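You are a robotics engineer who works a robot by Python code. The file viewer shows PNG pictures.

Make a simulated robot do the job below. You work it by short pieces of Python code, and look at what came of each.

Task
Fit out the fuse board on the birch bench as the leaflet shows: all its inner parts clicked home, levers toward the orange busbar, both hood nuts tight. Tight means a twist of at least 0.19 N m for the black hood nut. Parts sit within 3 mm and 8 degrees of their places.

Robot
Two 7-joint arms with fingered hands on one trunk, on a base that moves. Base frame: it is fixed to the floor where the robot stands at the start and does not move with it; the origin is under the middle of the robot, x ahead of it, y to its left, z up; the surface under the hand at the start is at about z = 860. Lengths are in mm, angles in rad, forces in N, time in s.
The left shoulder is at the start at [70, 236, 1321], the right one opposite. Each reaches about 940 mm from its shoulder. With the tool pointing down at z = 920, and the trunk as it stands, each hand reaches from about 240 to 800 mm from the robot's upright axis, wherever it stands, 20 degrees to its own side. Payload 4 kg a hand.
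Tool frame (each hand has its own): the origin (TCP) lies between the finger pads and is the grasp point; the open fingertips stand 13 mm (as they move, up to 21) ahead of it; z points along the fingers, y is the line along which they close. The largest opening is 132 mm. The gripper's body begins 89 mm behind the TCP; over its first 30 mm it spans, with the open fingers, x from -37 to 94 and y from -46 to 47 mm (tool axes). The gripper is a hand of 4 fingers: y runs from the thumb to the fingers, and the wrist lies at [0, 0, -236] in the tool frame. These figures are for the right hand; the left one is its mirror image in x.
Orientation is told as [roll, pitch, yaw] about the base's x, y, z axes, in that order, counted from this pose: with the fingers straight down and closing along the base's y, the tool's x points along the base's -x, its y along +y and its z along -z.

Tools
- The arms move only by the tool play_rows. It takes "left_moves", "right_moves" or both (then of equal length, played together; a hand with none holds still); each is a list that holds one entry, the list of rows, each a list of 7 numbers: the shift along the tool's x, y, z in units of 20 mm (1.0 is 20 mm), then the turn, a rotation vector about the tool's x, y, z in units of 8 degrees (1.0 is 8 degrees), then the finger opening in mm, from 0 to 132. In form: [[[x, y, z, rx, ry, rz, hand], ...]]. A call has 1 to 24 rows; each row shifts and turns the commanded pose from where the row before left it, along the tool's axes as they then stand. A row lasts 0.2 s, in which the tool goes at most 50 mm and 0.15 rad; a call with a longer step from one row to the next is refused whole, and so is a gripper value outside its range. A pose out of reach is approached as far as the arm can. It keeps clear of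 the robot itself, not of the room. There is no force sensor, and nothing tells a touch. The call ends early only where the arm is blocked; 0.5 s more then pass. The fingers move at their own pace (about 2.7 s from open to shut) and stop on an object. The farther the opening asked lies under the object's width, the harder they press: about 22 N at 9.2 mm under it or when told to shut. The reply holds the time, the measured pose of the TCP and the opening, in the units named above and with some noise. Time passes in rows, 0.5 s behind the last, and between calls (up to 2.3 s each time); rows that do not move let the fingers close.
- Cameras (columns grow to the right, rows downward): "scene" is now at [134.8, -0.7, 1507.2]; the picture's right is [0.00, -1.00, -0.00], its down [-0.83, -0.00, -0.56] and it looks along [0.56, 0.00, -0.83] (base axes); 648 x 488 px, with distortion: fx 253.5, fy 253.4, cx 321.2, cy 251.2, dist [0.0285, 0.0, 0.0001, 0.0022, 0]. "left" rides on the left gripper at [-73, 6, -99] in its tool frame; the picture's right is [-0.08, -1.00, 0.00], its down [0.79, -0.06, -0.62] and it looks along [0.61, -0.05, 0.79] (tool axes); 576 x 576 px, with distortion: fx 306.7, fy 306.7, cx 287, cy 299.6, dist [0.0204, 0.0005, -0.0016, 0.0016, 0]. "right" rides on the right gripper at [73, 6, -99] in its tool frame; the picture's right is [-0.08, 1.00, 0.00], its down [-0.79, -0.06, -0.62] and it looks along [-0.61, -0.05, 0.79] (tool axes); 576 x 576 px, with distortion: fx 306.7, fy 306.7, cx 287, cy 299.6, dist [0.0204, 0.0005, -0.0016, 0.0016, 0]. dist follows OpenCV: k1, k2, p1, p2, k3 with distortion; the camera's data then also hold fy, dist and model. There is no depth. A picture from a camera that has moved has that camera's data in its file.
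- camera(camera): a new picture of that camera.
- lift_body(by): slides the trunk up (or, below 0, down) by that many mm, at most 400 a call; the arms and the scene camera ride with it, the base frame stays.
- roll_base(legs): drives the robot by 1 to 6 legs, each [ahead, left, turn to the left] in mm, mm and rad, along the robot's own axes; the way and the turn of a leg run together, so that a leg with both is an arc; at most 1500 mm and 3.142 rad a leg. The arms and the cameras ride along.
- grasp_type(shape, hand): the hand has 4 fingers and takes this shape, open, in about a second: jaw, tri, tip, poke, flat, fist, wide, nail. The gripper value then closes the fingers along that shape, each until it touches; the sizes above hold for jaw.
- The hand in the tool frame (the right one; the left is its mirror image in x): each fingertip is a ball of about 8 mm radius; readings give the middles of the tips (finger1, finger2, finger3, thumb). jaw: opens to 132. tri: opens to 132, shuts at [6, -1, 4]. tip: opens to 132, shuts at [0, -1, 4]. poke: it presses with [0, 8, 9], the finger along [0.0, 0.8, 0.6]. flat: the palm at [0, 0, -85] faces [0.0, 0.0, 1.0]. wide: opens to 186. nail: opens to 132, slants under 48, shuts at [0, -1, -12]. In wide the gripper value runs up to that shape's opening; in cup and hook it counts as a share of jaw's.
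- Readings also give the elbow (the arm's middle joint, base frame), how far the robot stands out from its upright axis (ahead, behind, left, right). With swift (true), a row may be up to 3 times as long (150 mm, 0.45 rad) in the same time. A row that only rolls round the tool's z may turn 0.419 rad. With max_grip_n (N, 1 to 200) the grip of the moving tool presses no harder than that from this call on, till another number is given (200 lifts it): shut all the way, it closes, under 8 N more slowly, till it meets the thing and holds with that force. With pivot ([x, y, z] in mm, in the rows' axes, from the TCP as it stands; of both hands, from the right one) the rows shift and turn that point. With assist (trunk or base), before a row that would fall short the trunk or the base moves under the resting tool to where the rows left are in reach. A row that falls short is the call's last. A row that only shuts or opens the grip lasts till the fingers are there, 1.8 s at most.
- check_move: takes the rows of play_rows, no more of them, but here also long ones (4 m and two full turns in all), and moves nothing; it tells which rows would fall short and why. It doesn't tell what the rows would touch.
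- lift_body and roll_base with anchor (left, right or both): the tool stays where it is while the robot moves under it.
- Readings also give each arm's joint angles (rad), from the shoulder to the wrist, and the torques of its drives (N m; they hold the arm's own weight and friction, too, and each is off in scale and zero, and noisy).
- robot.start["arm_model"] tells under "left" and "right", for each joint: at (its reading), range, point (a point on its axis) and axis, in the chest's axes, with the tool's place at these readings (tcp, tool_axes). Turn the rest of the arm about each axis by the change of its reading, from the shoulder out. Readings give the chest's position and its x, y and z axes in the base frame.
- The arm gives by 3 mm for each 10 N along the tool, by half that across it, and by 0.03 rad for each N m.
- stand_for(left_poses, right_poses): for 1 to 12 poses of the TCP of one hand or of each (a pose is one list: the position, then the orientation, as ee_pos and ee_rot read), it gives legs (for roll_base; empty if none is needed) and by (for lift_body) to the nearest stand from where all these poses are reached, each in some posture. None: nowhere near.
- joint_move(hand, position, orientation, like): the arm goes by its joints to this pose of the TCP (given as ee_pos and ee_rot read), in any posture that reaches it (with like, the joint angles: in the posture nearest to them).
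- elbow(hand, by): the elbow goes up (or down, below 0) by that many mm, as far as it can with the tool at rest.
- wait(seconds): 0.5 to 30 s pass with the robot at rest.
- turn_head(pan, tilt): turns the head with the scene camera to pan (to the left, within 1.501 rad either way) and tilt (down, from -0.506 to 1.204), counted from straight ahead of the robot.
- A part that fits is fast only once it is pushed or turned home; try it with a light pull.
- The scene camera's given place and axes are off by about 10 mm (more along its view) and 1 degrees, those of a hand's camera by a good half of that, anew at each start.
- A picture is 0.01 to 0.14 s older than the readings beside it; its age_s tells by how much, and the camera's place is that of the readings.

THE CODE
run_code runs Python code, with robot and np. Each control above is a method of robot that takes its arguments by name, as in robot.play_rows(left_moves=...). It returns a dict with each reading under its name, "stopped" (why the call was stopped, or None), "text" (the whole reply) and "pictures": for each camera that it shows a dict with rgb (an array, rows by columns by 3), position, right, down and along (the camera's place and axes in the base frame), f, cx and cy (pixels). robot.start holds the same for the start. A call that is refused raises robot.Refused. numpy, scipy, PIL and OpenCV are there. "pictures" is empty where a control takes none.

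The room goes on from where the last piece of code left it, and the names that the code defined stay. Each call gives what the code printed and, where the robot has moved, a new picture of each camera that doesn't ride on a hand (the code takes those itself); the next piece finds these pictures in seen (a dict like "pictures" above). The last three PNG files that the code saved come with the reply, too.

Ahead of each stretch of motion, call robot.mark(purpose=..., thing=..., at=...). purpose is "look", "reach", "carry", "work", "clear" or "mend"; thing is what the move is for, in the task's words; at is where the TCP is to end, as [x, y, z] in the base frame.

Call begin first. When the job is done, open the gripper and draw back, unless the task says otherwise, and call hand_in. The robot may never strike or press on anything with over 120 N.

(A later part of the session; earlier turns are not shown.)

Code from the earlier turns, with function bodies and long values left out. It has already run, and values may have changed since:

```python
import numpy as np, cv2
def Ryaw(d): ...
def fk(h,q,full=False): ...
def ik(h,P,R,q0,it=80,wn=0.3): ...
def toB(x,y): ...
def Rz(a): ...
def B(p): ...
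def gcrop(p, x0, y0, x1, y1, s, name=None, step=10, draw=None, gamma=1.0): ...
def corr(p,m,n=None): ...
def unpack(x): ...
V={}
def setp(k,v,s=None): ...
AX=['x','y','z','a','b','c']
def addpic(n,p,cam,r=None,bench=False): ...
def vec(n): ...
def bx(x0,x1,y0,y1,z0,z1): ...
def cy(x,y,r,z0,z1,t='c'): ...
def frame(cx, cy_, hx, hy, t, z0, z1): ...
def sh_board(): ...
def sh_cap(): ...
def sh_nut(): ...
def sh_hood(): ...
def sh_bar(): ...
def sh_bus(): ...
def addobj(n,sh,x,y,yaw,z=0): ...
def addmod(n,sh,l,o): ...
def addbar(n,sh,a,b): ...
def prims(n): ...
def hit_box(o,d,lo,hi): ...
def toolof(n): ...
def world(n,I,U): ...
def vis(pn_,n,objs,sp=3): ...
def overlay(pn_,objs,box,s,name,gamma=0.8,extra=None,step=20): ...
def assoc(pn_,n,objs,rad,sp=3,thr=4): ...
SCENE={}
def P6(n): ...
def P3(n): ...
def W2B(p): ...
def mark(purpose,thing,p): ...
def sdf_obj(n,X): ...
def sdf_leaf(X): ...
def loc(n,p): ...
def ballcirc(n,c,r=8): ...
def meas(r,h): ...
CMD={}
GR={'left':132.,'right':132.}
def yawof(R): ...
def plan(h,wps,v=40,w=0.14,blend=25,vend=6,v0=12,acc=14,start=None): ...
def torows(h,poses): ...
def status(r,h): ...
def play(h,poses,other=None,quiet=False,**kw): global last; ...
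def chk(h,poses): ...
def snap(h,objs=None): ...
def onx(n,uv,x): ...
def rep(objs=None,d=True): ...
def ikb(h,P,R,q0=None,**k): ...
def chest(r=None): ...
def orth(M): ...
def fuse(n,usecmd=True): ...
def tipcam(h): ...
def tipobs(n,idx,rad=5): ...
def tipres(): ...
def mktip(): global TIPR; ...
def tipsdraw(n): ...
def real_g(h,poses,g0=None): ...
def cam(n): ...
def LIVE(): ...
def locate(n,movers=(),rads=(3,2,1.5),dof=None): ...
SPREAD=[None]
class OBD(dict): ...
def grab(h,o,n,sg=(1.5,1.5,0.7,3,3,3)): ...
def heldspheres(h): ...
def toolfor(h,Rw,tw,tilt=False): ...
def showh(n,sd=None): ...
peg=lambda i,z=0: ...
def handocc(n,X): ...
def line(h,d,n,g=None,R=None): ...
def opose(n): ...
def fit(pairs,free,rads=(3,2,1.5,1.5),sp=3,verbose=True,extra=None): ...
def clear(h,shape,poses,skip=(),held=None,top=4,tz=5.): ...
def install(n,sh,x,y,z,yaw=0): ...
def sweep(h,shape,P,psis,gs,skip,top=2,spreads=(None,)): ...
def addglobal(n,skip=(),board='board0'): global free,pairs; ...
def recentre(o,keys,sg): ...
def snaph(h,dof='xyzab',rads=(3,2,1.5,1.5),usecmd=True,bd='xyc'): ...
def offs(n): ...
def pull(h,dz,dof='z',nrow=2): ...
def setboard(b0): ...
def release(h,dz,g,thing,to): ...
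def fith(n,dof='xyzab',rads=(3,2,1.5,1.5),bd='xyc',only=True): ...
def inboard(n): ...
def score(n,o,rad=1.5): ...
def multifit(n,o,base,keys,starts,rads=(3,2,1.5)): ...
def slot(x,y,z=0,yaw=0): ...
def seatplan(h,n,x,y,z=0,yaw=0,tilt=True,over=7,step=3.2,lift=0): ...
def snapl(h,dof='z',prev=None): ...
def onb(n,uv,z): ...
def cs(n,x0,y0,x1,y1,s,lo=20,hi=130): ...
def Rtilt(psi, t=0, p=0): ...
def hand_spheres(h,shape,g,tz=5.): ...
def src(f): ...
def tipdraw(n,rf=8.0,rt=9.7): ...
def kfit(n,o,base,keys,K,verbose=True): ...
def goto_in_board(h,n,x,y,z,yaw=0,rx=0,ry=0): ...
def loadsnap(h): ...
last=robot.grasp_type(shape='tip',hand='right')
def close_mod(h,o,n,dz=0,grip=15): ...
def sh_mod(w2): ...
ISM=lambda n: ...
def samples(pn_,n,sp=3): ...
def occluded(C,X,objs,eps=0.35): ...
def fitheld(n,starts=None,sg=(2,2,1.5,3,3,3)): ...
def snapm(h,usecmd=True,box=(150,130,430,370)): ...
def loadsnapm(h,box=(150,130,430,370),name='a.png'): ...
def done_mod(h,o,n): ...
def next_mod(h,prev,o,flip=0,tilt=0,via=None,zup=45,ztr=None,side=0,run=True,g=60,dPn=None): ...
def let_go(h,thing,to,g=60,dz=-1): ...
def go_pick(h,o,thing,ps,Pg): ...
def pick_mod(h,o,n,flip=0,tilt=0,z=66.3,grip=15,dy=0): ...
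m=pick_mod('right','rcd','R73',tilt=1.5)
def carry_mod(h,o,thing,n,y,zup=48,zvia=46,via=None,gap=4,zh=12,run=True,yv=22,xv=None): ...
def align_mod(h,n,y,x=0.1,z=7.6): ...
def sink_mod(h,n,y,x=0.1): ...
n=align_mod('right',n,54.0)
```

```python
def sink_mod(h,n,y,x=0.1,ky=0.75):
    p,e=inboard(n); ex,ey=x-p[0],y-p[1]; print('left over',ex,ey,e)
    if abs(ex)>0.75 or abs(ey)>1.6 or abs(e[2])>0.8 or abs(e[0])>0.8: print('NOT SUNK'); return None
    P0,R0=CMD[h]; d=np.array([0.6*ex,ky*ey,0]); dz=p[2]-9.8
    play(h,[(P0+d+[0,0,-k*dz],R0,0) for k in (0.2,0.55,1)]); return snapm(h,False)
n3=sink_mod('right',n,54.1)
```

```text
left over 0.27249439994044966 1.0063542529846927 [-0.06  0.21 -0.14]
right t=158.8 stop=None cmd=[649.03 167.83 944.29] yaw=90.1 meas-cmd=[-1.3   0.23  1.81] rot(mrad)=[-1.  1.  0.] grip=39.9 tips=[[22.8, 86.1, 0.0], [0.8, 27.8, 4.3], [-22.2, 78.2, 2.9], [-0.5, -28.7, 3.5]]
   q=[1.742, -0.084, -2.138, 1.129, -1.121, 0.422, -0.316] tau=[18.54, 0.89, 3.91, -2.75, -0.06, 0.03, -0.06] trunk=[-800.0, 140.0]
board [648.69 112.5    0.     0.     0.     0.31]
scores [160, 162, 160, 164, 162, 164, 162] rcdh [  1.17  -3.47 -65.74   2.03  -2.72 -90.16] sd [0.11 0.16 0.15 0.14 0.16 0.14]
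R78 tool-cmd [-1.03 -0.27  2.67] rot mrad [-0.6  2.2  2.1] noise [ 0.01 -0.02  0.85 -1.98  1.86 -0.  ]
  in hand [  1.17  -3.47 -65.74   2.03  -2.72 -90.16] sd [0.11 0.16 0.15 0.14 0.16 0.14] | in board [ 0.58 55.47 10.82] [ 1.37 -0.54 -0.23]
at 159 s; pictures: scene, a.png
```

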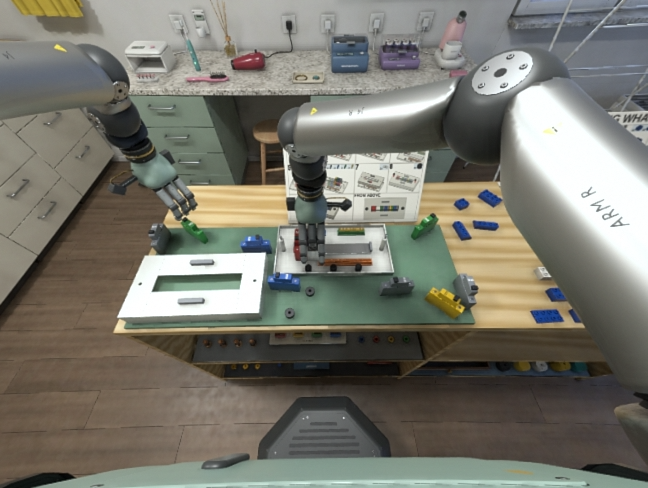

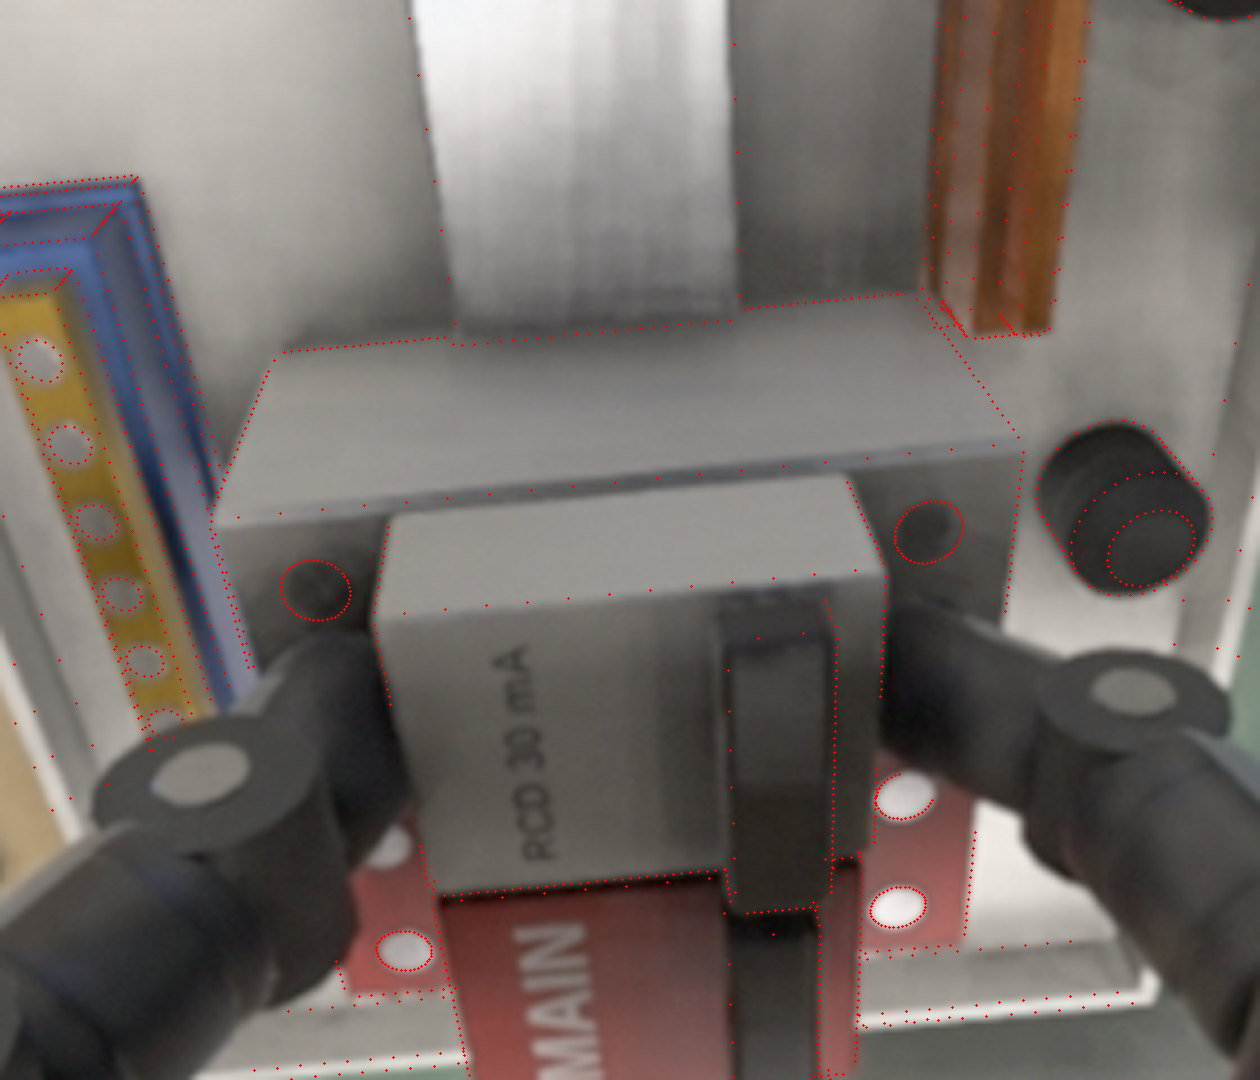

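```python
for a,v_ in zip(AX,[-0.04,-2.78,-66.26,0.6,-2.02,-90.09]): V['rcdh.'+a]=v_
showh('R78')
def press_mod(h,thing,depth=13.5,free=None):
    P0,R0=CMD[h]; mark('work',thing,P0+[0,0,-1]); free=(2.0 if h=='right' else -0.3) if free is None else free
    play(h,[(P0+[0,0,-d*depth/13.5],R0,0) for d in (2.5,5.5,8.5,11.5,13.5)])
    n1=loadsnapm(h,name='a.png'); up=offs(n1)[0][2]-free+4.0; P0,R0=CMD[h]
    play(h,[(P0+[0,0,up*k],R0,0) for k in (0.36,0.72,1)])
    n2=loadsnapm(h,name='b.png'); return n1,n2
n1,n2=press_mod('right','white RCD',14)
```

```text
R78 tool-cmd [-1.03 -0.27  2.67] rot mrad [-0.6  2.2  2.1] noise [ 0.01 -0.02  0.85 -1.98  1.86 -0.  ]
  in hand [ -0.04  -2.78 -66.26   0.6   -2.02 -90.09] sd  | in board [-0.14 54.26 10.34] [-0.06  0.16 -0.18]
right t=160.0 stop=None cmd=[649.03 167.83 930.29] yaw=90.1 meas-cmd=[ 1.21 -1.7  12.21] rot(mrad)=[ 4. -9.  0.] grip=41.2 tips=[[22.8, 86.1, 0.0], [0.3, 29.3, 5.3], [-22.2, 78.2, 2.9], [1.0, -27.5, 2.3]]
   q=[1.731, -0.087, -2.143, 1.112, -1.114, 0.414, -0.321] tau=[7.6, -0.32, 1.2, -0.09, 0.83, -0.11, -0.08] trunk=[-800.0, 140.0]
scores [169, 169, 85, 172, 153, 168, 76] rcdh [  1.34  -1.15 -64.14   2.27  -1.84 -90.11] sd [0.11 0.16 0.15 0.14 0.16 0.15]
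R79 tool-cmd [ 0.81 -0.72 13.74] rot mrad [ 2.8 -7.2  0.8] noise [-0.21  0.94  0.84 -2.48  2.6  -0.64]
  in hand [  1.34  -1.15 -64.14   2.27  -1.84 -90.11] sd [0.11 0.16 0.15 0.14 0.16 0.15] | in board [ 0.77 55.42  9.56] [ 1.79 -0.2  -0.27]
right t=160.9 stop=None cmd=[649.03 167.83 946.03] yaw=90.1 meas-cmd=[-0.7  -0.32  0.07] rot(mrad)=[1. 0. 4.] grip=40.0 tips=[[22.8, 86.1, 0.0], [0.5, 28.5, 5.5], [-22.2, 78.2, 2.9], [-0.4, -28.8, 3.4]]
   q=[1.74, -0.082, -2.136, 1.129, -1.124, 0.421, -0.319] tau=[19.92, 1.22, 5.07, -2.93, -0.1, 0.23, -0.08] trunk=[-800.0, 140.0]
scores [174, 99, 174, 121, 149, 112, 174] rcdh [  1.72  -2.18 -66.13   2.32  -1.73 -89.74] sd [0.11 0.19 0.16 0.13 0.17 0.14]
R80 tool-cmd [-0.38 -0.78 -0.05] rot mrad [-1.3  4.2  2.8] noise [-0.18  0.11 -0.66 -2.15  3.82 -1.16]
  in hand [  1.72  -2.18 -66.13   2.32  -1.73 -89.74] sd [0.11 0.19 0.16 0.13 0.17 0.14] | in board [-0.21 55.45  9.48] [1.63 0.57 0.21]
at 161 s; pictures: scene, a.png, b.png
```

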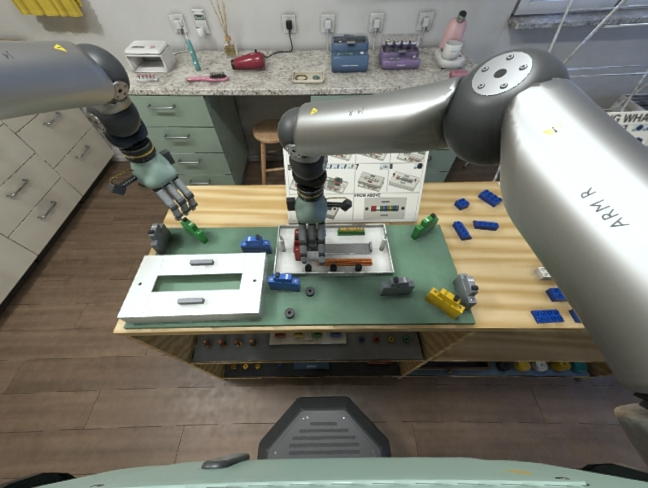

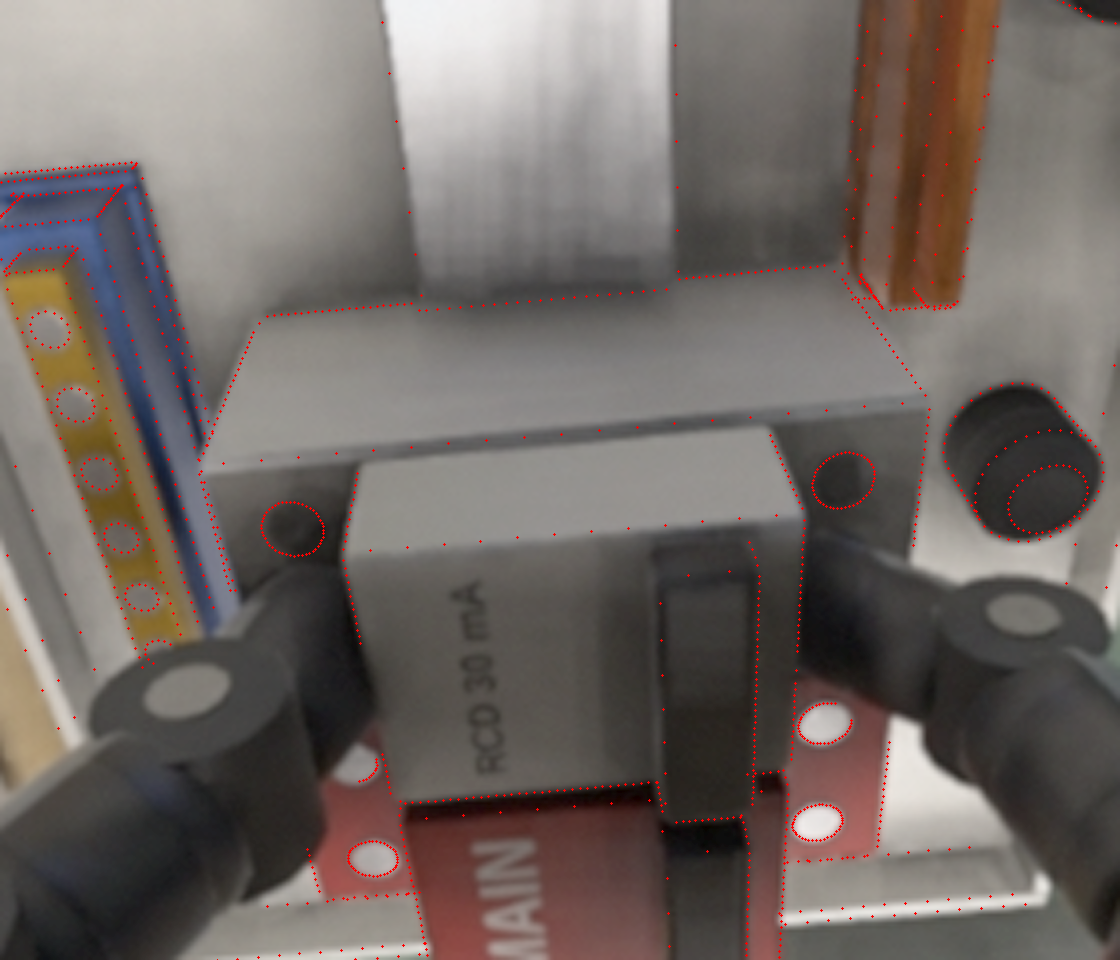

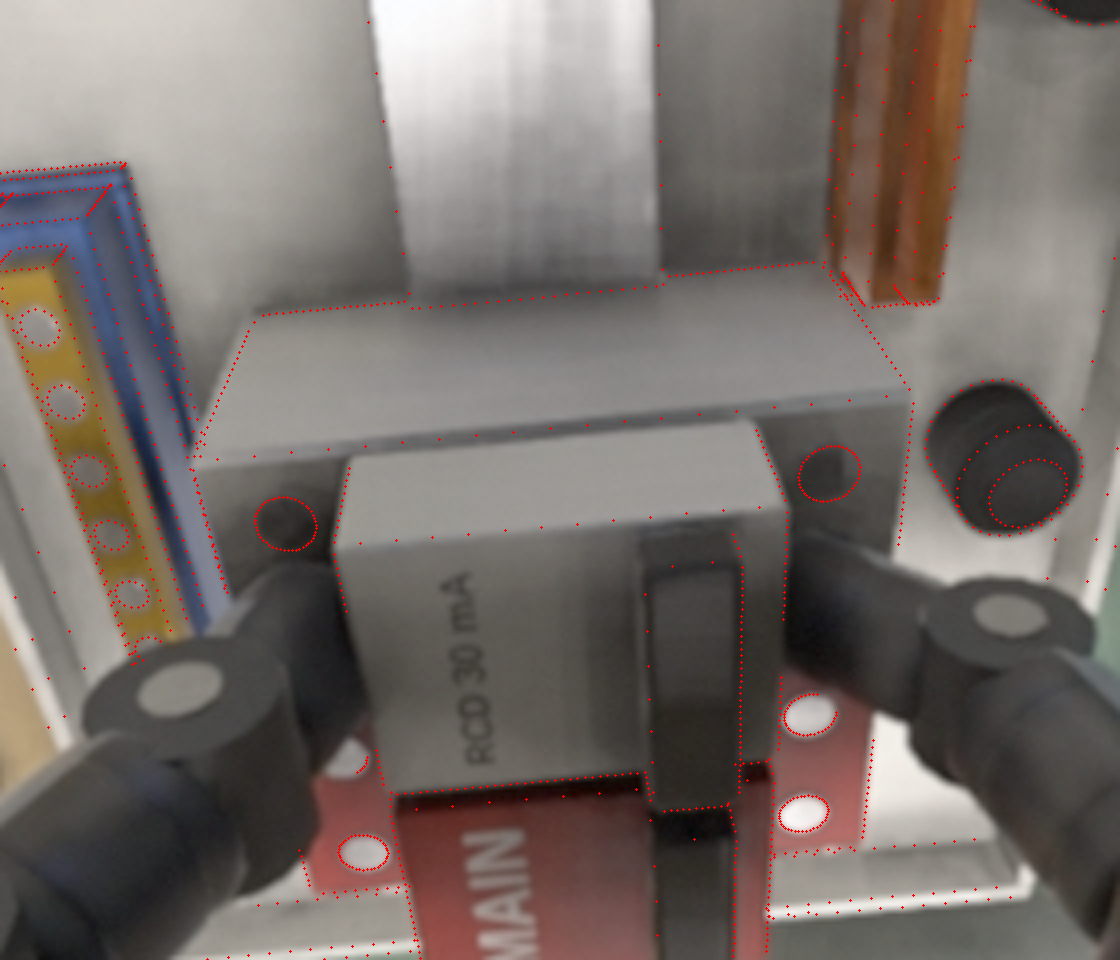

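```python
done_mod('right','rcd','R80')
for a,v_ in zip(AX,[0,54.15,9.0,0,0.2,0]): V['rcdI.'+a]=v_
let_go('right','white RCD',[540,-130,1015],g=58)
P0,R0=CMD['right']
pr=plan('right',[(P0+[0,0,18],R0,58,14),(P0+[-12,-35,52],Ryaw(84),58,28),(np.array([540,-130,1015]),Ryaw(5),58)],v0=7,vend=5,w=0.145)
print(len(pr),clear('right','tip',pr[1:])); c_=chk('right',pr); print(c_[:100])
if c_.startswith('every'): play('right',pr)
last=robot.grasp_type(shape='tip',hand='left'); GR['left']=132; status(last,'left')
dP=np.array([-1.7,0.7,-0.3]); Pg=loc('grnL',[0,0,66.3]); Rg=Rtilt(270+vec('grnL')[5],1)
pl=plan('left',[(Pg-dP+[0,0,26],Rg,58,5)],v0=3,vend=3); print(len(pl),clear('left','tip',real_g('left',pl)))
n=go_pick('left','grnL','green breaker',pl,Pg)
```

```text
rcdI [-0.21 55.45  9.48  1.63  0.57  0.21]
opened 56.8 [[23.6, 100.1, -10.1], [0.4, 36.5, 5.2], [-23.6, 100.5, -9.7], [-0.2, -37.8, 3.4]]
14 [('rcdI', (15.1, 'thumbtip')), ('mainI', (28.5, 'thumbtip')), ('blu1', (53.1, 'outtip')), ('board', (56.3, 'thumbtip'))]
every row is in reach
right fingertips at the last pose, as now bent (base frame): [[473.0, -187.0, 
right t=166.6 stop=None cmd=[ 540. -130. 1015.] yaw=5.0 meas-cmd=[-0.18  0.21  1.1 ] rot(mrad)=[ 1. -4.  3.] grip=56.8 tips=[[23.0, 101.2, -11.1], [0.4, 36.5, 5.2], [-22.8, 102.4, -11.6], [-0.2, -37.8, 3.4]]
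   q=[1.969, 0.892, -2.065, 2.011, -1.3, 0.141, 0.995] tau=[13.23, -3.63, 5.39, -1.65, -0.08, -0.04, -0.09] trunk=[-800.0, 140.0]
left t=167.5 stop=None cmd=[ 705.75  528.05 1010.  ] yaw=145.0 meas-cmd=[-1.73  1.84  0.6 ] rot(mrad)=[ 5.  5. -0.] grip=131.7 tips=[[-22.7, 98.1, -7.2], [0.1, 73.1, 6.3], [23.2, 99.4, -9.8], [-0.2, -72.8, 4.9]]
   q=[1.902, 0.59, -2.321, 1.108, -1.182, 0.487, -0.108] tau=[21.2, -2.78, 7.23, -3.67, 0.0, 0.01, 0.12] trunk=[-800.0, 140.0]
10 [('grnL', (15.7, 'thumbtip')), ('gr3', (53.2, 'thumbtip')), ('hood', (59.4, 'outtip')), ('blu2', (75.7, 'outtip'))]
left t=170.0 stop=None cmd=[707.45 527.67 962.91] yaw=144.7 meas-cmd=[0.35 0.91 0.19] rot(mrad)=[-0.  0.  3.] grip=57.0 tips=[[-22.7, 100.4, -10.2], [-0.2, 34.7, 4.4], [23.0, 102.1, -11.9], [-0.3, -38.5, 4.0]]
   q=[1.775, 0.593, -2.236, 1.037, -1.169, 0.435, -0.15] tau=[22.07, -0.94, 7.13, -3.11, 0.03, -0.08, 0.18] trunk=[-800.0, 140.0]
L81 tool [706.65 528.37 962.81] tool-cmd [-0.8   0.7  -0.11] rot mrad [0.7 0.5 1.6] noise [-0.55 -0.08 -0.09  0.54  1.5  -1.38]
   grnL [ 705.77  527.55    0.      0.      0.   -125.09] sd [0.07 0.08 0.11]
at 170 s; pictures: scene, a.png
```

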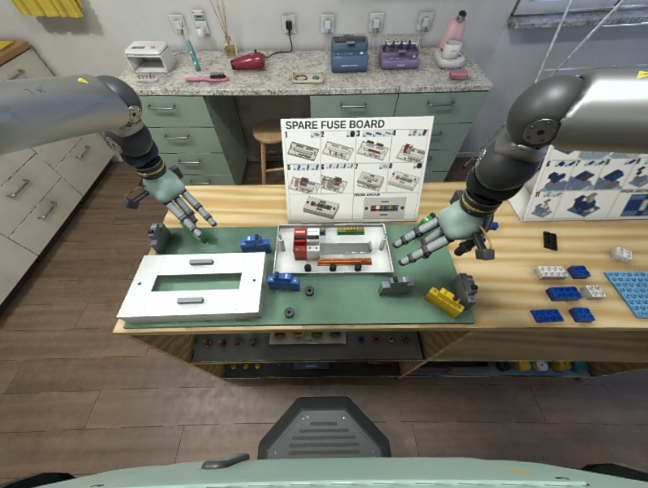

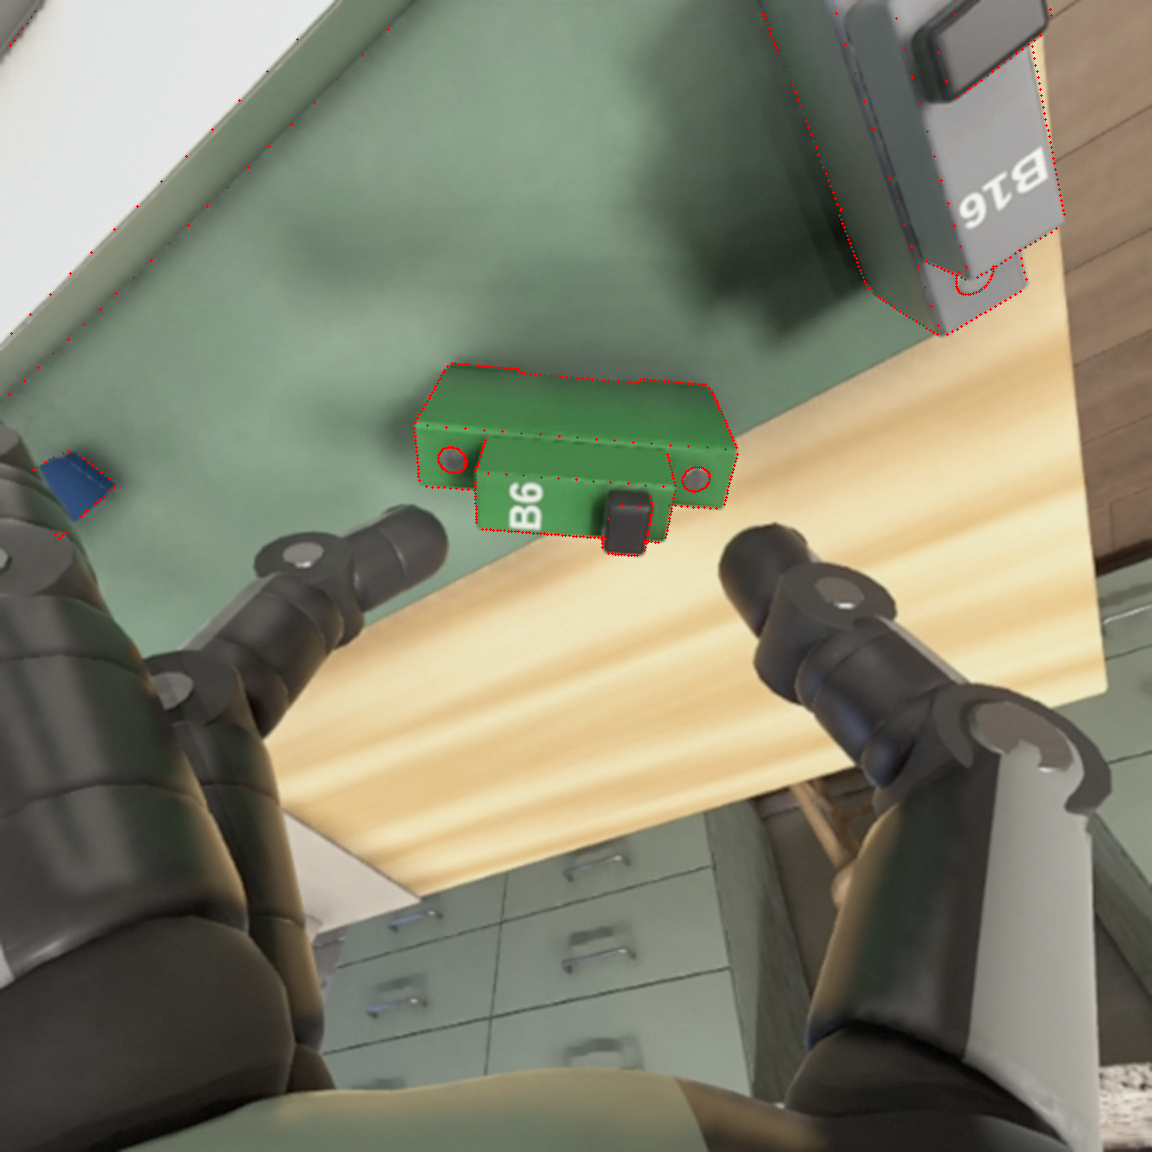

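```python
m=pick_mod('left','grnL',n,flip=180,tilt=1,z=65.8)
```

```text
[('grnL', (3.6, 'thumbtip')), ('hood', (33.6, 'outtip')), ('gr3', (46.0, 'thumbtip'))]
left t=171.1 stop=None cmd=[706.57 526.84 936.22] yaw=144.8 meas-cmd=[-1.59  1.35 -0.12] rot(mrad)=[1. 0. 4.] grip=57.9 tips=[[-23.3, 102.6, -11.7], [-0.9, 36.5, 5.1], [23.0, 102.1, -11.9], [-0.3, -38.5, 4.0]]
   q=[1.721, 0.588, -2.229, 1.018, -1.129, 0.414, -0.143] tau=[21.86, -1.17, 7.12, -3.29, 0.05, 0.04, 0.11] trunk=[-800.0, 140.0]
L82 tool [705.22 527.58 935.18] tool-cmd [-1.35  0.73 -1.04] rot mrad [3.6 1.5 2.7] noise [-0.39  0.24 -0.66  0.91  2.06 -0.26]
   grnL [ 705.74  527.28    0.      0.      0.   -124.94] sd [0.07 0.07 0.09]
tool in module [ 0.05 -0.59 64.87]
grnLh [ -0.75  -1.07 -64.86   0.14   0.9   90.09]
left t=172.8 stop=None cmd=[706.57 526.84 936.22] yaw=144.8 meas-cmd=[-1.59  1.35 -0.02] rot(mrad)=[ 2. -0.  1.] grip=39.1 tips=[[-22.9, 90.1, -1.8], [-0.3, 27.2, 5.6], [23.5, 91.2, -3.0], [0.2, -29.1, 4.1]]
   q=[1.721, 0.59, -2.229, 1.018, -1.129, 0.414, -0.143] tau=[21.66, -1.29, 7.23, -3.33, 0.03, 0.04, 0.12] trunk=[-800.0, 140.0]
scores [200, 200, 200, 128, 200, 200, 200] grnLh [ -0.71  -1.35 -64.67   0.27   1.12  90.13] sd [0.08 0.1  0.15 0.1  0.1  0.11]
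L83 tool-cmd [-1.35  0.82 -1.14] rot mrad [2.8 0.6 1.2] noise [-0.43  0.41 -0.87 -0.06  1.61 -0.2 ]
  in hand [ -0.71  -1.35 -64.67   0.27   1.12  90.13] sd [0.08 0.1  0.15 0.1  0.1  0.11] | in board [ 59.48 414.76   0.09] [   0.19    0.21 -125.3 ]
at 173 s; pictures: scene, a.png
```

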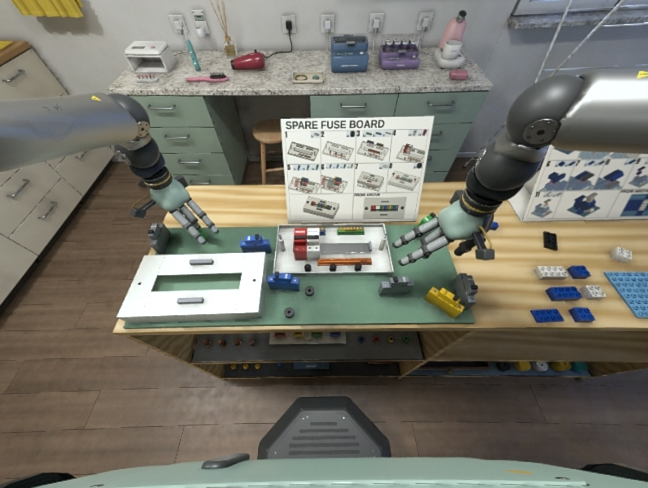

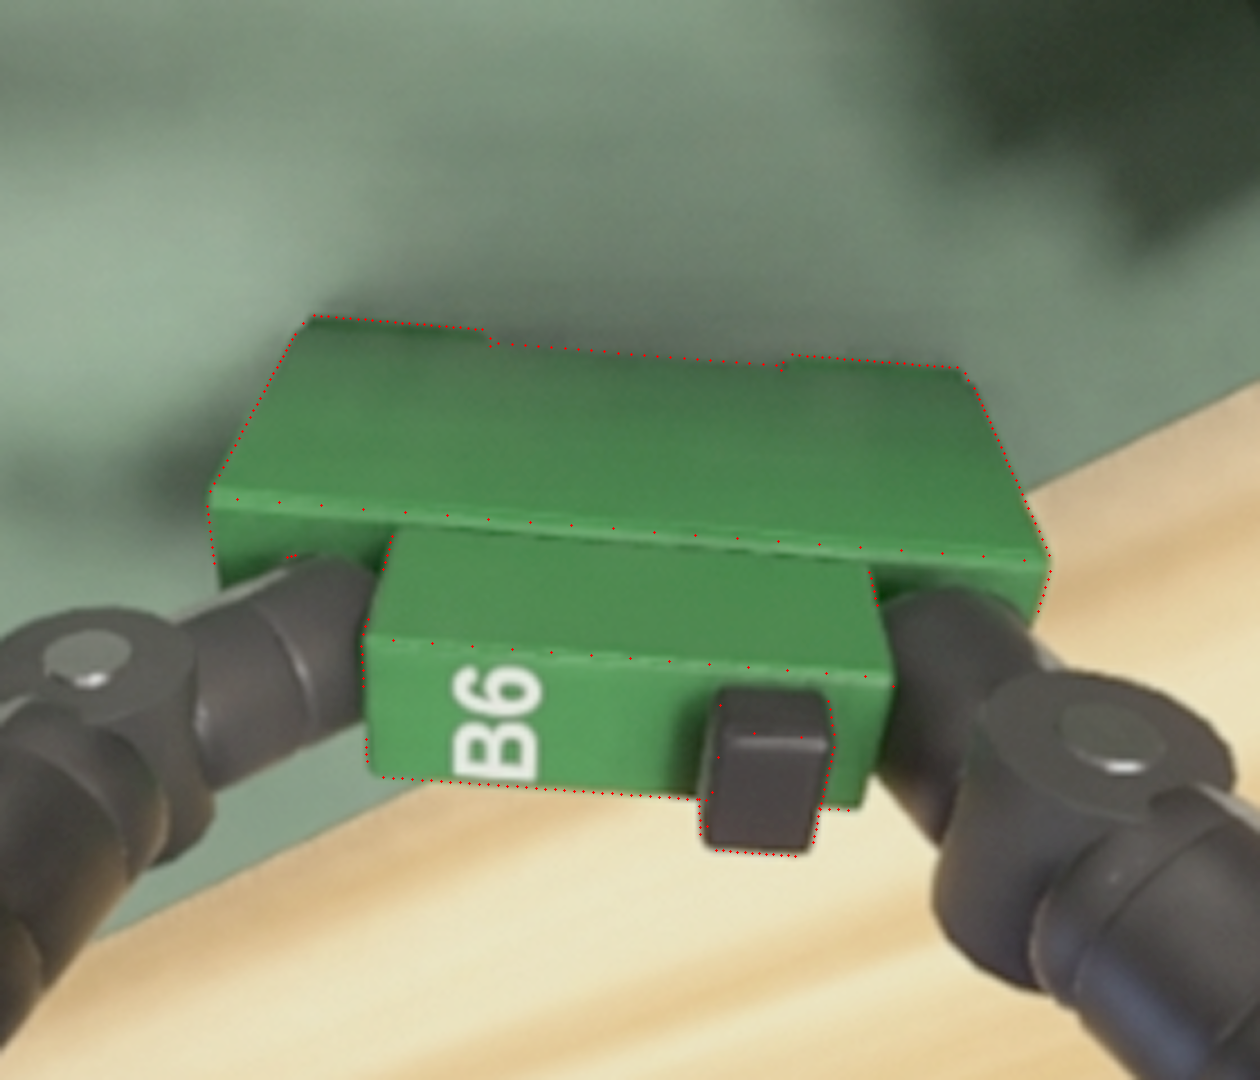

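```python
def carry_left(o,thing,n,y,zup=100,mid=None,**k):
    Rw,tw=slot(0,y-4,12); Pt,Rt=toolfor('left',Rw,tw,True); P0,R0=CMD['left']
    via=(mid or [])+[(np.array([Pt[0]+2,Pt[1]-8,1042]),Rt,0,42)]
    return carry_mod('left',o,thing,n,y,zup=zup,via=via,yv=8,xv=0,zvia=45,**k)
n=carry_left('grnL','green breaker',m,27)
```

```text
24
[('hood', (39.7, 'outtip')), ('gr3', (47.2, 'held')), ('blu2', (55.7, 'held')), ('board', (120.5, 'outtip')), ('mainI', (143.0, 'outtip'))]
[('busI', (3.8, 'held')), ('rcdI', (4.8, 'held')), ('board', (5.8, 'held')), ('bbarI', (15.4, 'held')), ('mainI', (19.9, 'held'))]
[('rcdI', (15.1, 'held')), ('mainI', (19.9, 'held')), ('blu2', (27.4, 'held')), ('board', (30.4, 'held'))]
every row is in reach
left fingertips at the last pose, as now bent (base frame): [[738.0, -119.0, 958.0], [685.0, -78.0
left t=178.7 stop=None cmd=[650.36 134.38 953.77] yaw=-89.8 meas-cmd=[-1.19  0.74  1.23] rot(mrad)=[2. 0. 0.] grip=39.0 tips=[[-22.2, 78.4, 4.1], [-0.3, 27.2, 5.6], [22.5, 77.9, 4.0], [0.2, -29.1, 4.1]]
   q=[1.698, 0.024, -1.977, 1.216, -1.216, 0.237, 2.78] tau=[21.94, 1.61, 9.04, -1.88, 0.06, 0.0, 0.07] trunk=[-800.0, 140.0]
board [648.55 111.78   0.     0.     0.     0.36]
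scores [169, 169, 169, 169, 169, 170, 170] grnLh [ -0.71  -1.36 -64.64   0.12   1.22  90.15] sd [0.09 0.1  0.16 0.12 0.11 0.14]
L84 tool-cmd [-1.18  0.07  0.21] rot mrad [-0.6  2.9 -0.5] noise [ 0.01  0.08 -0.1  -1.51  1.6  -0.01]
  in hand [ -0.71  -1.36 -64.64   0.12   1.22  90.15] sd [0.09 0.1  0.16 0.12 0.11 0.14] | in board [ 0.48 23.04 19.01] [-0.18  0.28 -0.06]
at 179 s; pictures: scene, a.png
```

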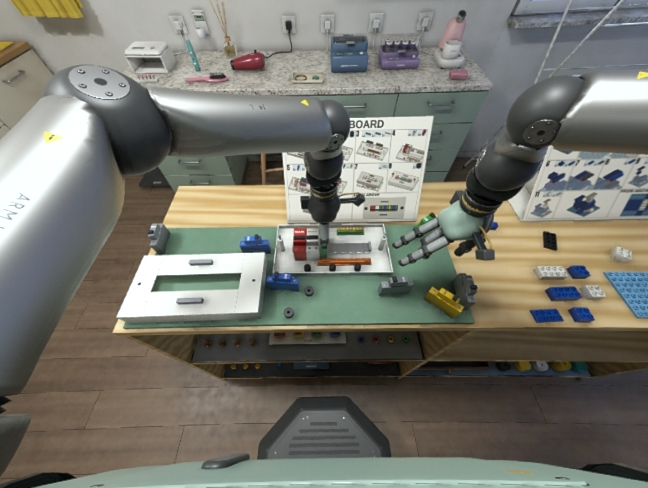

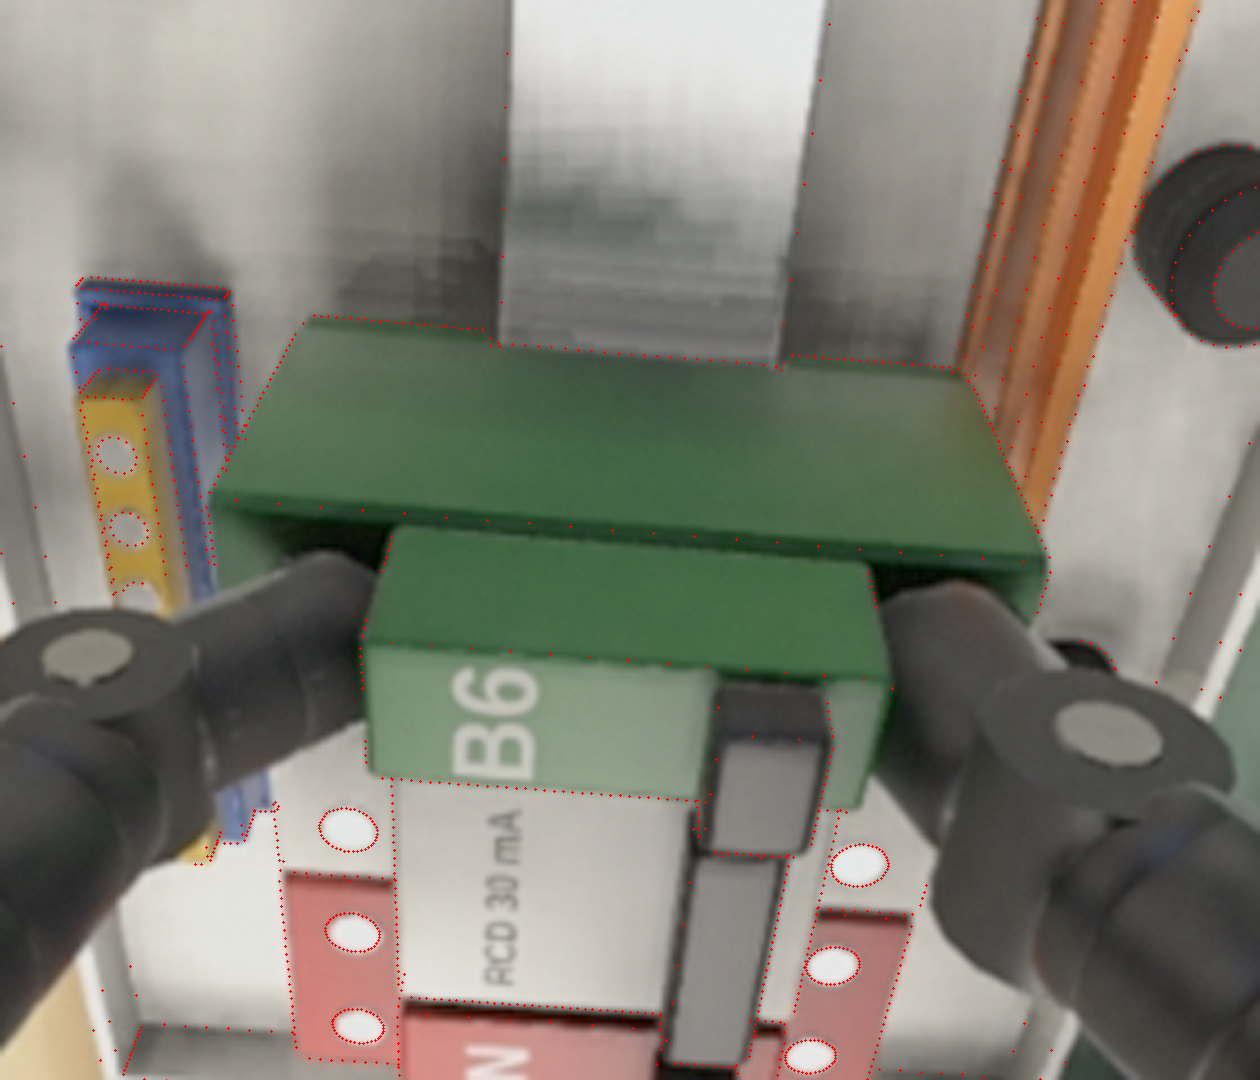

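```python
n=align_mod('left',n,27.1,x=0)
n3=sink_mod('left',n,27.2,x=0)
```

```text
shift [-0.82  3.86 -4.93] turn deg [ 0.18 -0.27  0.06]
left t=179.8 stop=None cmd=[649.54 138.24 948.84] yaw=-89.8 meas-cmd=[-1.4   0.75 -0.94] rot(mrad)=[-2.  5. -1.] grip=39.0 tips=[[-22.2, 78.4, 4.1], [-0.3, 27.2, 5.6], [22.5, 77.9, 4.0], [0.2, -29.1, 4.1]]
   q=[1.689, 0.035, -1.981, 1.227, -1.21, 0.227, 2.779] tau=[21.73, 1.69, 8.82, -1.86, 0.14, -0.14, 0.14] trunk=[-800.0, 140.0]
board [648.47 111.82   0.     0.     0.     0.36]
scores [180, 180, 180, 180, 180, 180, 180] grnLh [ -0.58  -1.29 -64.55  -0.04   1.18  90.24] sd [0.08 0.1  0.16 0.11 0.11 0.14]
L85 tool-cmd [-1.41  0.27 -0.55] rot mrad [-3.4  8.  -1.9] noise [ 0.01 -0.    0.07 -1.59  1.46 -0.  ]
  in hand [ -0.58  -1.29 -64.55  -0.04   1.18  90.24] sd [0.08 0.1  0.16 0.11 0.11 0.14] | in board [-0.42 26.97 13.42] [-0.32  0.24  0.01]
left over 0.4200505881099328 0.23334834189445175 [-0.32  0.24  0.01]
left t=180.9 stop=None cmd=[649.79 138.41 945.22] yaw=-89.8 meas-cmd=[-1.44  2.53  0.48] rot(mrad)=[ 2.  3. -2.] grip=39.0 tips=[[-22.2, 78.4, 4.1], [-0.3, 27.2, 5.6], [22.5, 77.9, 4.0], [0.2, -29.1, 4.1]]
   q=[1.684, 0.03, -1.984, 1.222, -1.21, 0.22, 2.779] tau=[20.99, 1.86, 8.43, -1.84, -0.31, -0.05, 0.05] trunk=[-800.0, 140.0]
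board [648.14 112.59   0.     0.     0.     0.35]
scores [143, 143, 143, 187, 138, 138, 187] grnLh [  0.63  -1.25 -64.55  -1.01   1.17  90.2 ] sd [0.08 0.09 0.15 0.11 0.1  0.12]
L86 tool-cmd [-1.53  1.28  0.02] rot mrad [ 3.5  3.5 -1.5] noise [ 0.04 -0.08 -0.97  0.82  0.78 -0.  ]
  in hand [  0.63  -1.25 -64.55  -1.01   1.17  90.2 ] sd [0.08 0.09 0.15 0.11 0.1  0.12] | in board [ 0.38 26.6  10.37] [-0.89 -0.03  0.  ]
at 181 s; pictures: scene, a.png
```

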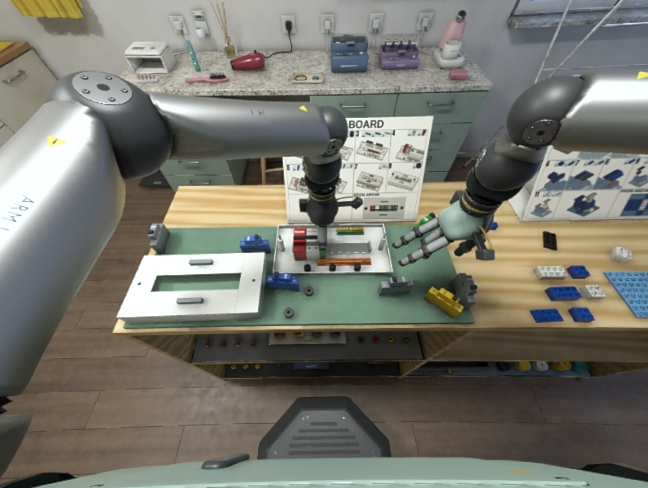

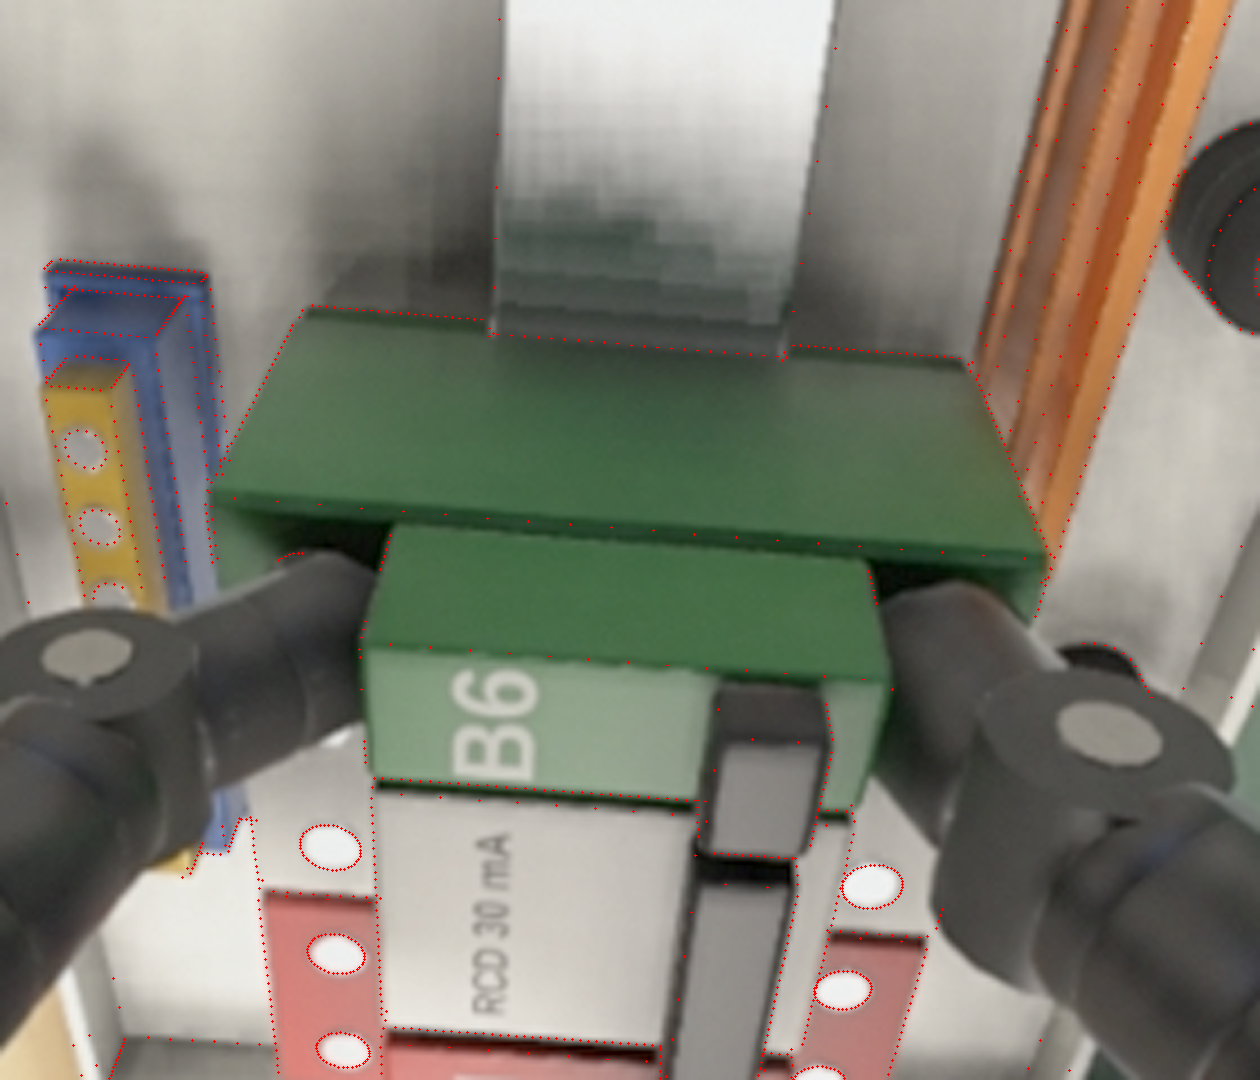

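```python
P0,R0=CMD['left']
play('left',[(P0+[-0.1,-0.55,0],R0,0)])
n3=snapm('left',False)
```

```text
left t=181.2 stop=None cmd=[649.69 137.86 945.22] yaw=-89.8 meas-cmd=[-0.99  2.98  0.48] rot(mrad)=[4. 4. 0.] grip=39.0 tips=[[-22.2, 78.4, 4.1], [-0.3, 27.2, 5.6], [22.5, 77.9, 4.0], [0.2, -29.1, 4.1]]
   q=[1.684, 0.028, -1.984, 1.218, -1.211, 0.222, 2.779] tau=[21.32, 1.07, 8.15, -2.48, -0.12, -0.05, 0.08] trunk=[-800.0, 140.0]
board [648.1  112.43   0.     0.     0.     0.38]
scores [188, 189, 188, 189, 154, 188, 189] grnLh [  0.4   -1.38 -64.58  -0.85   1.25  90.15] sd [0.08 0.09 0.15 0.11 0.1  0.12]
L87 tool-cmd [-1.21  1.59 -0.04] rot mrad [ 2.5  5.1 -0.4] noise [ 0.    0.02 -0.84 -1.1   1.34 -0.  ]
  in hand [  0.4   -1.38 -64.58  -0.85   1.25  90.15] sd [0.08 0.09 0.15 0.11 0.1  0.12] | in board [ 0.41 26.69 10.27] [-0.79  0.15 -0.02]
at 181 s; pictures: scene, a.png
```

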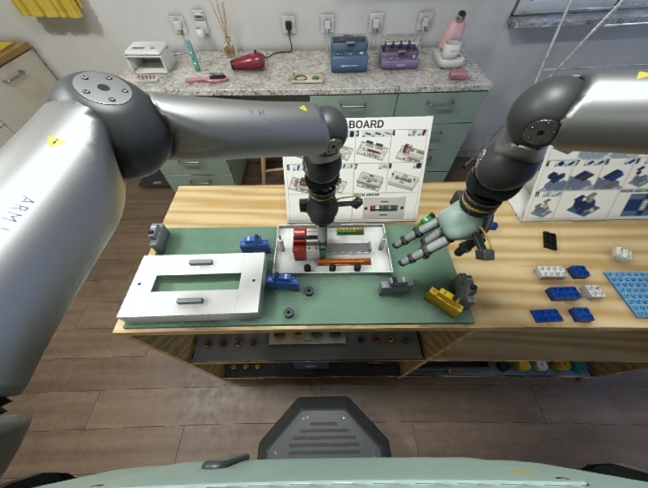

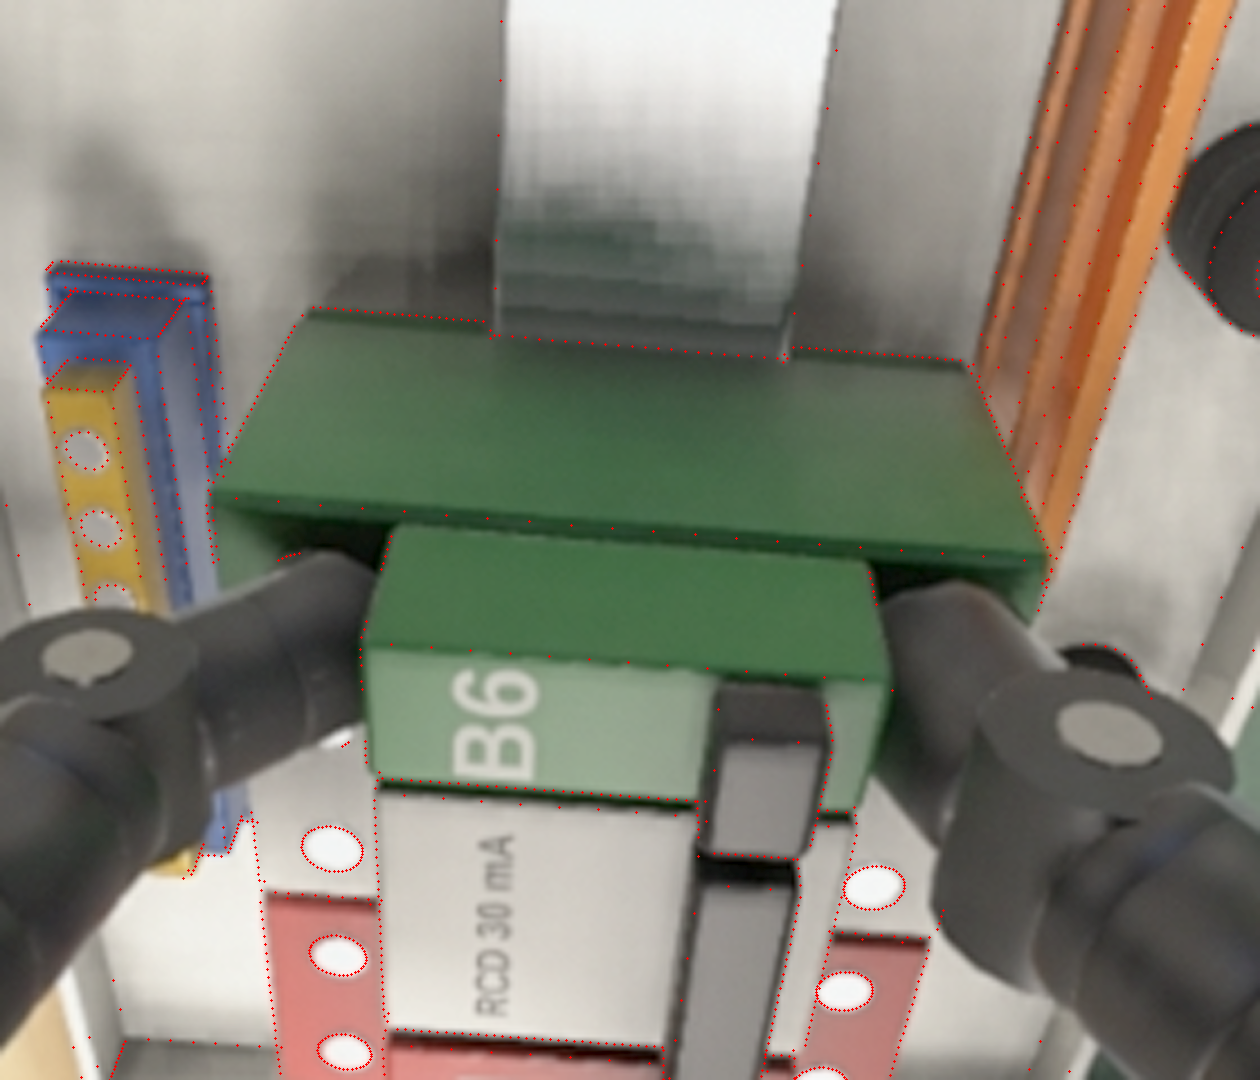

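```python
def press_mod(h,thing,depth=13.5,free=None,d0=(0,0,0)):
    P0,R0=CMD[h]; mark('work',thing,P0+[0,0,-1]); free=(2.0 if h=='right' else -0.3) if free is None else free; P0=P0+d0
    play(h,([(P0+[0,0,-0.4],R0,0)] if any(d0) else [])+[(P0+[0,0,-d*depth/13.5],R0,0) for d in (2.5,5.5,8.5,11.5,13.5)])
    n1=loadsnapm(h,name='a.png'); up=offs(n1)[0][2]-free+4.6; P0,R0=CMD[h]
    play(h,[(P0+[0,0,up*k],R0,0) for k in (0.36,0.72,1)])
    n2=loadsnapm(h,name='b.png'); return n1,n2
n1,n2=press_mod('left','green breaker',13,d0=(-0.1,-0.4,0))
```

```text
left t=182.5 stop=None cmd=[649.59 137.46 932.22] yaw=-89.8 meas-cmd=[-1.08  0.7  10.38] rot(mrad)=[-1.  9. -3.] grip=40.5 tips=[[-22.2, 78.4, 4.1], [-0.3, 27.2, 5.6], [22.5, 77.9, 4.0], [-0.3, -29.2, 3.5]]
   q=[1.674, 0.017, -1.988, 1.187, -1.211, 0.234, 2.759] tau=[10.66, 1.02, 2.67, -1.15, 0.59, -0.7, 0.08] trunk=[-800.0, 140.0]
scores [173, 173, 173, 130, 173, 173, 173] grnLh [ -0.74  -0.6  -63.63   0.19   0.78  90.23] sd [0.09 0.1  0.15 0.11 0.1  0.12]
L88 tool-cmd [-1.72  1.35 10.74] rot mrad [ 0.9 12.1 -1.7] noise [ 0.45  0.73 -0.09  0.14  1.81  1.59]
  in hand [ -0.74  -0.6  -63.63   0.19   0.78  90.23] sd [0.09 0.1  0.15 0.11 0.1  0.12] | in board [ 0.12 27.08  9.02] [ 0.15  0.08 -0.01]
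left t=183.4 stop=None cmd=[649.59 137.46 947.86] yaw=-89.8 meas-cmd=[-0.52  0.25 -3.56] rot(mrad)=[ 5.  5. -1.] grip=39.7 tips=[[-22.2, 78.4, 4.1], [-0.3, 27.2, 5.6], [22.5, 77.9, 4.0], [-0.3, -29.2, 3.5]]
   q=[1.679, 0.031, -1.976, 1.22, -1.218, 0.215, 2.775] tau=[24.34, 2.39, 9.81, -2.56, -0.58, -0.28, 0.12] trunk=[-800.0, 140.0]
scores [141, 142, 141, 166, 131, 131, 166] grnLh [ -0.33  -0.99 -65.03   0.02   1.04  90.24] sd [0.09 0.1  0.16 0.12 0.11 0.12]
L89 tool-cmd [-1.6   1.54 -3.43] rot mrad [ 3.1  7.2 -1.5] noise [-0.04  1.65  0.35 -1.7   1.93  0.3 ]
  in hand [ -0.33  -0.99 -65.03   0.02   1.04  90.24] sd [0.09 0.1  0.16 0.12 0.11 0.12] | in board [ 0.2  27.    9.09] [0.11 0.06 0.01]
at 183 s; pictures: scene, a.png, b.png
```

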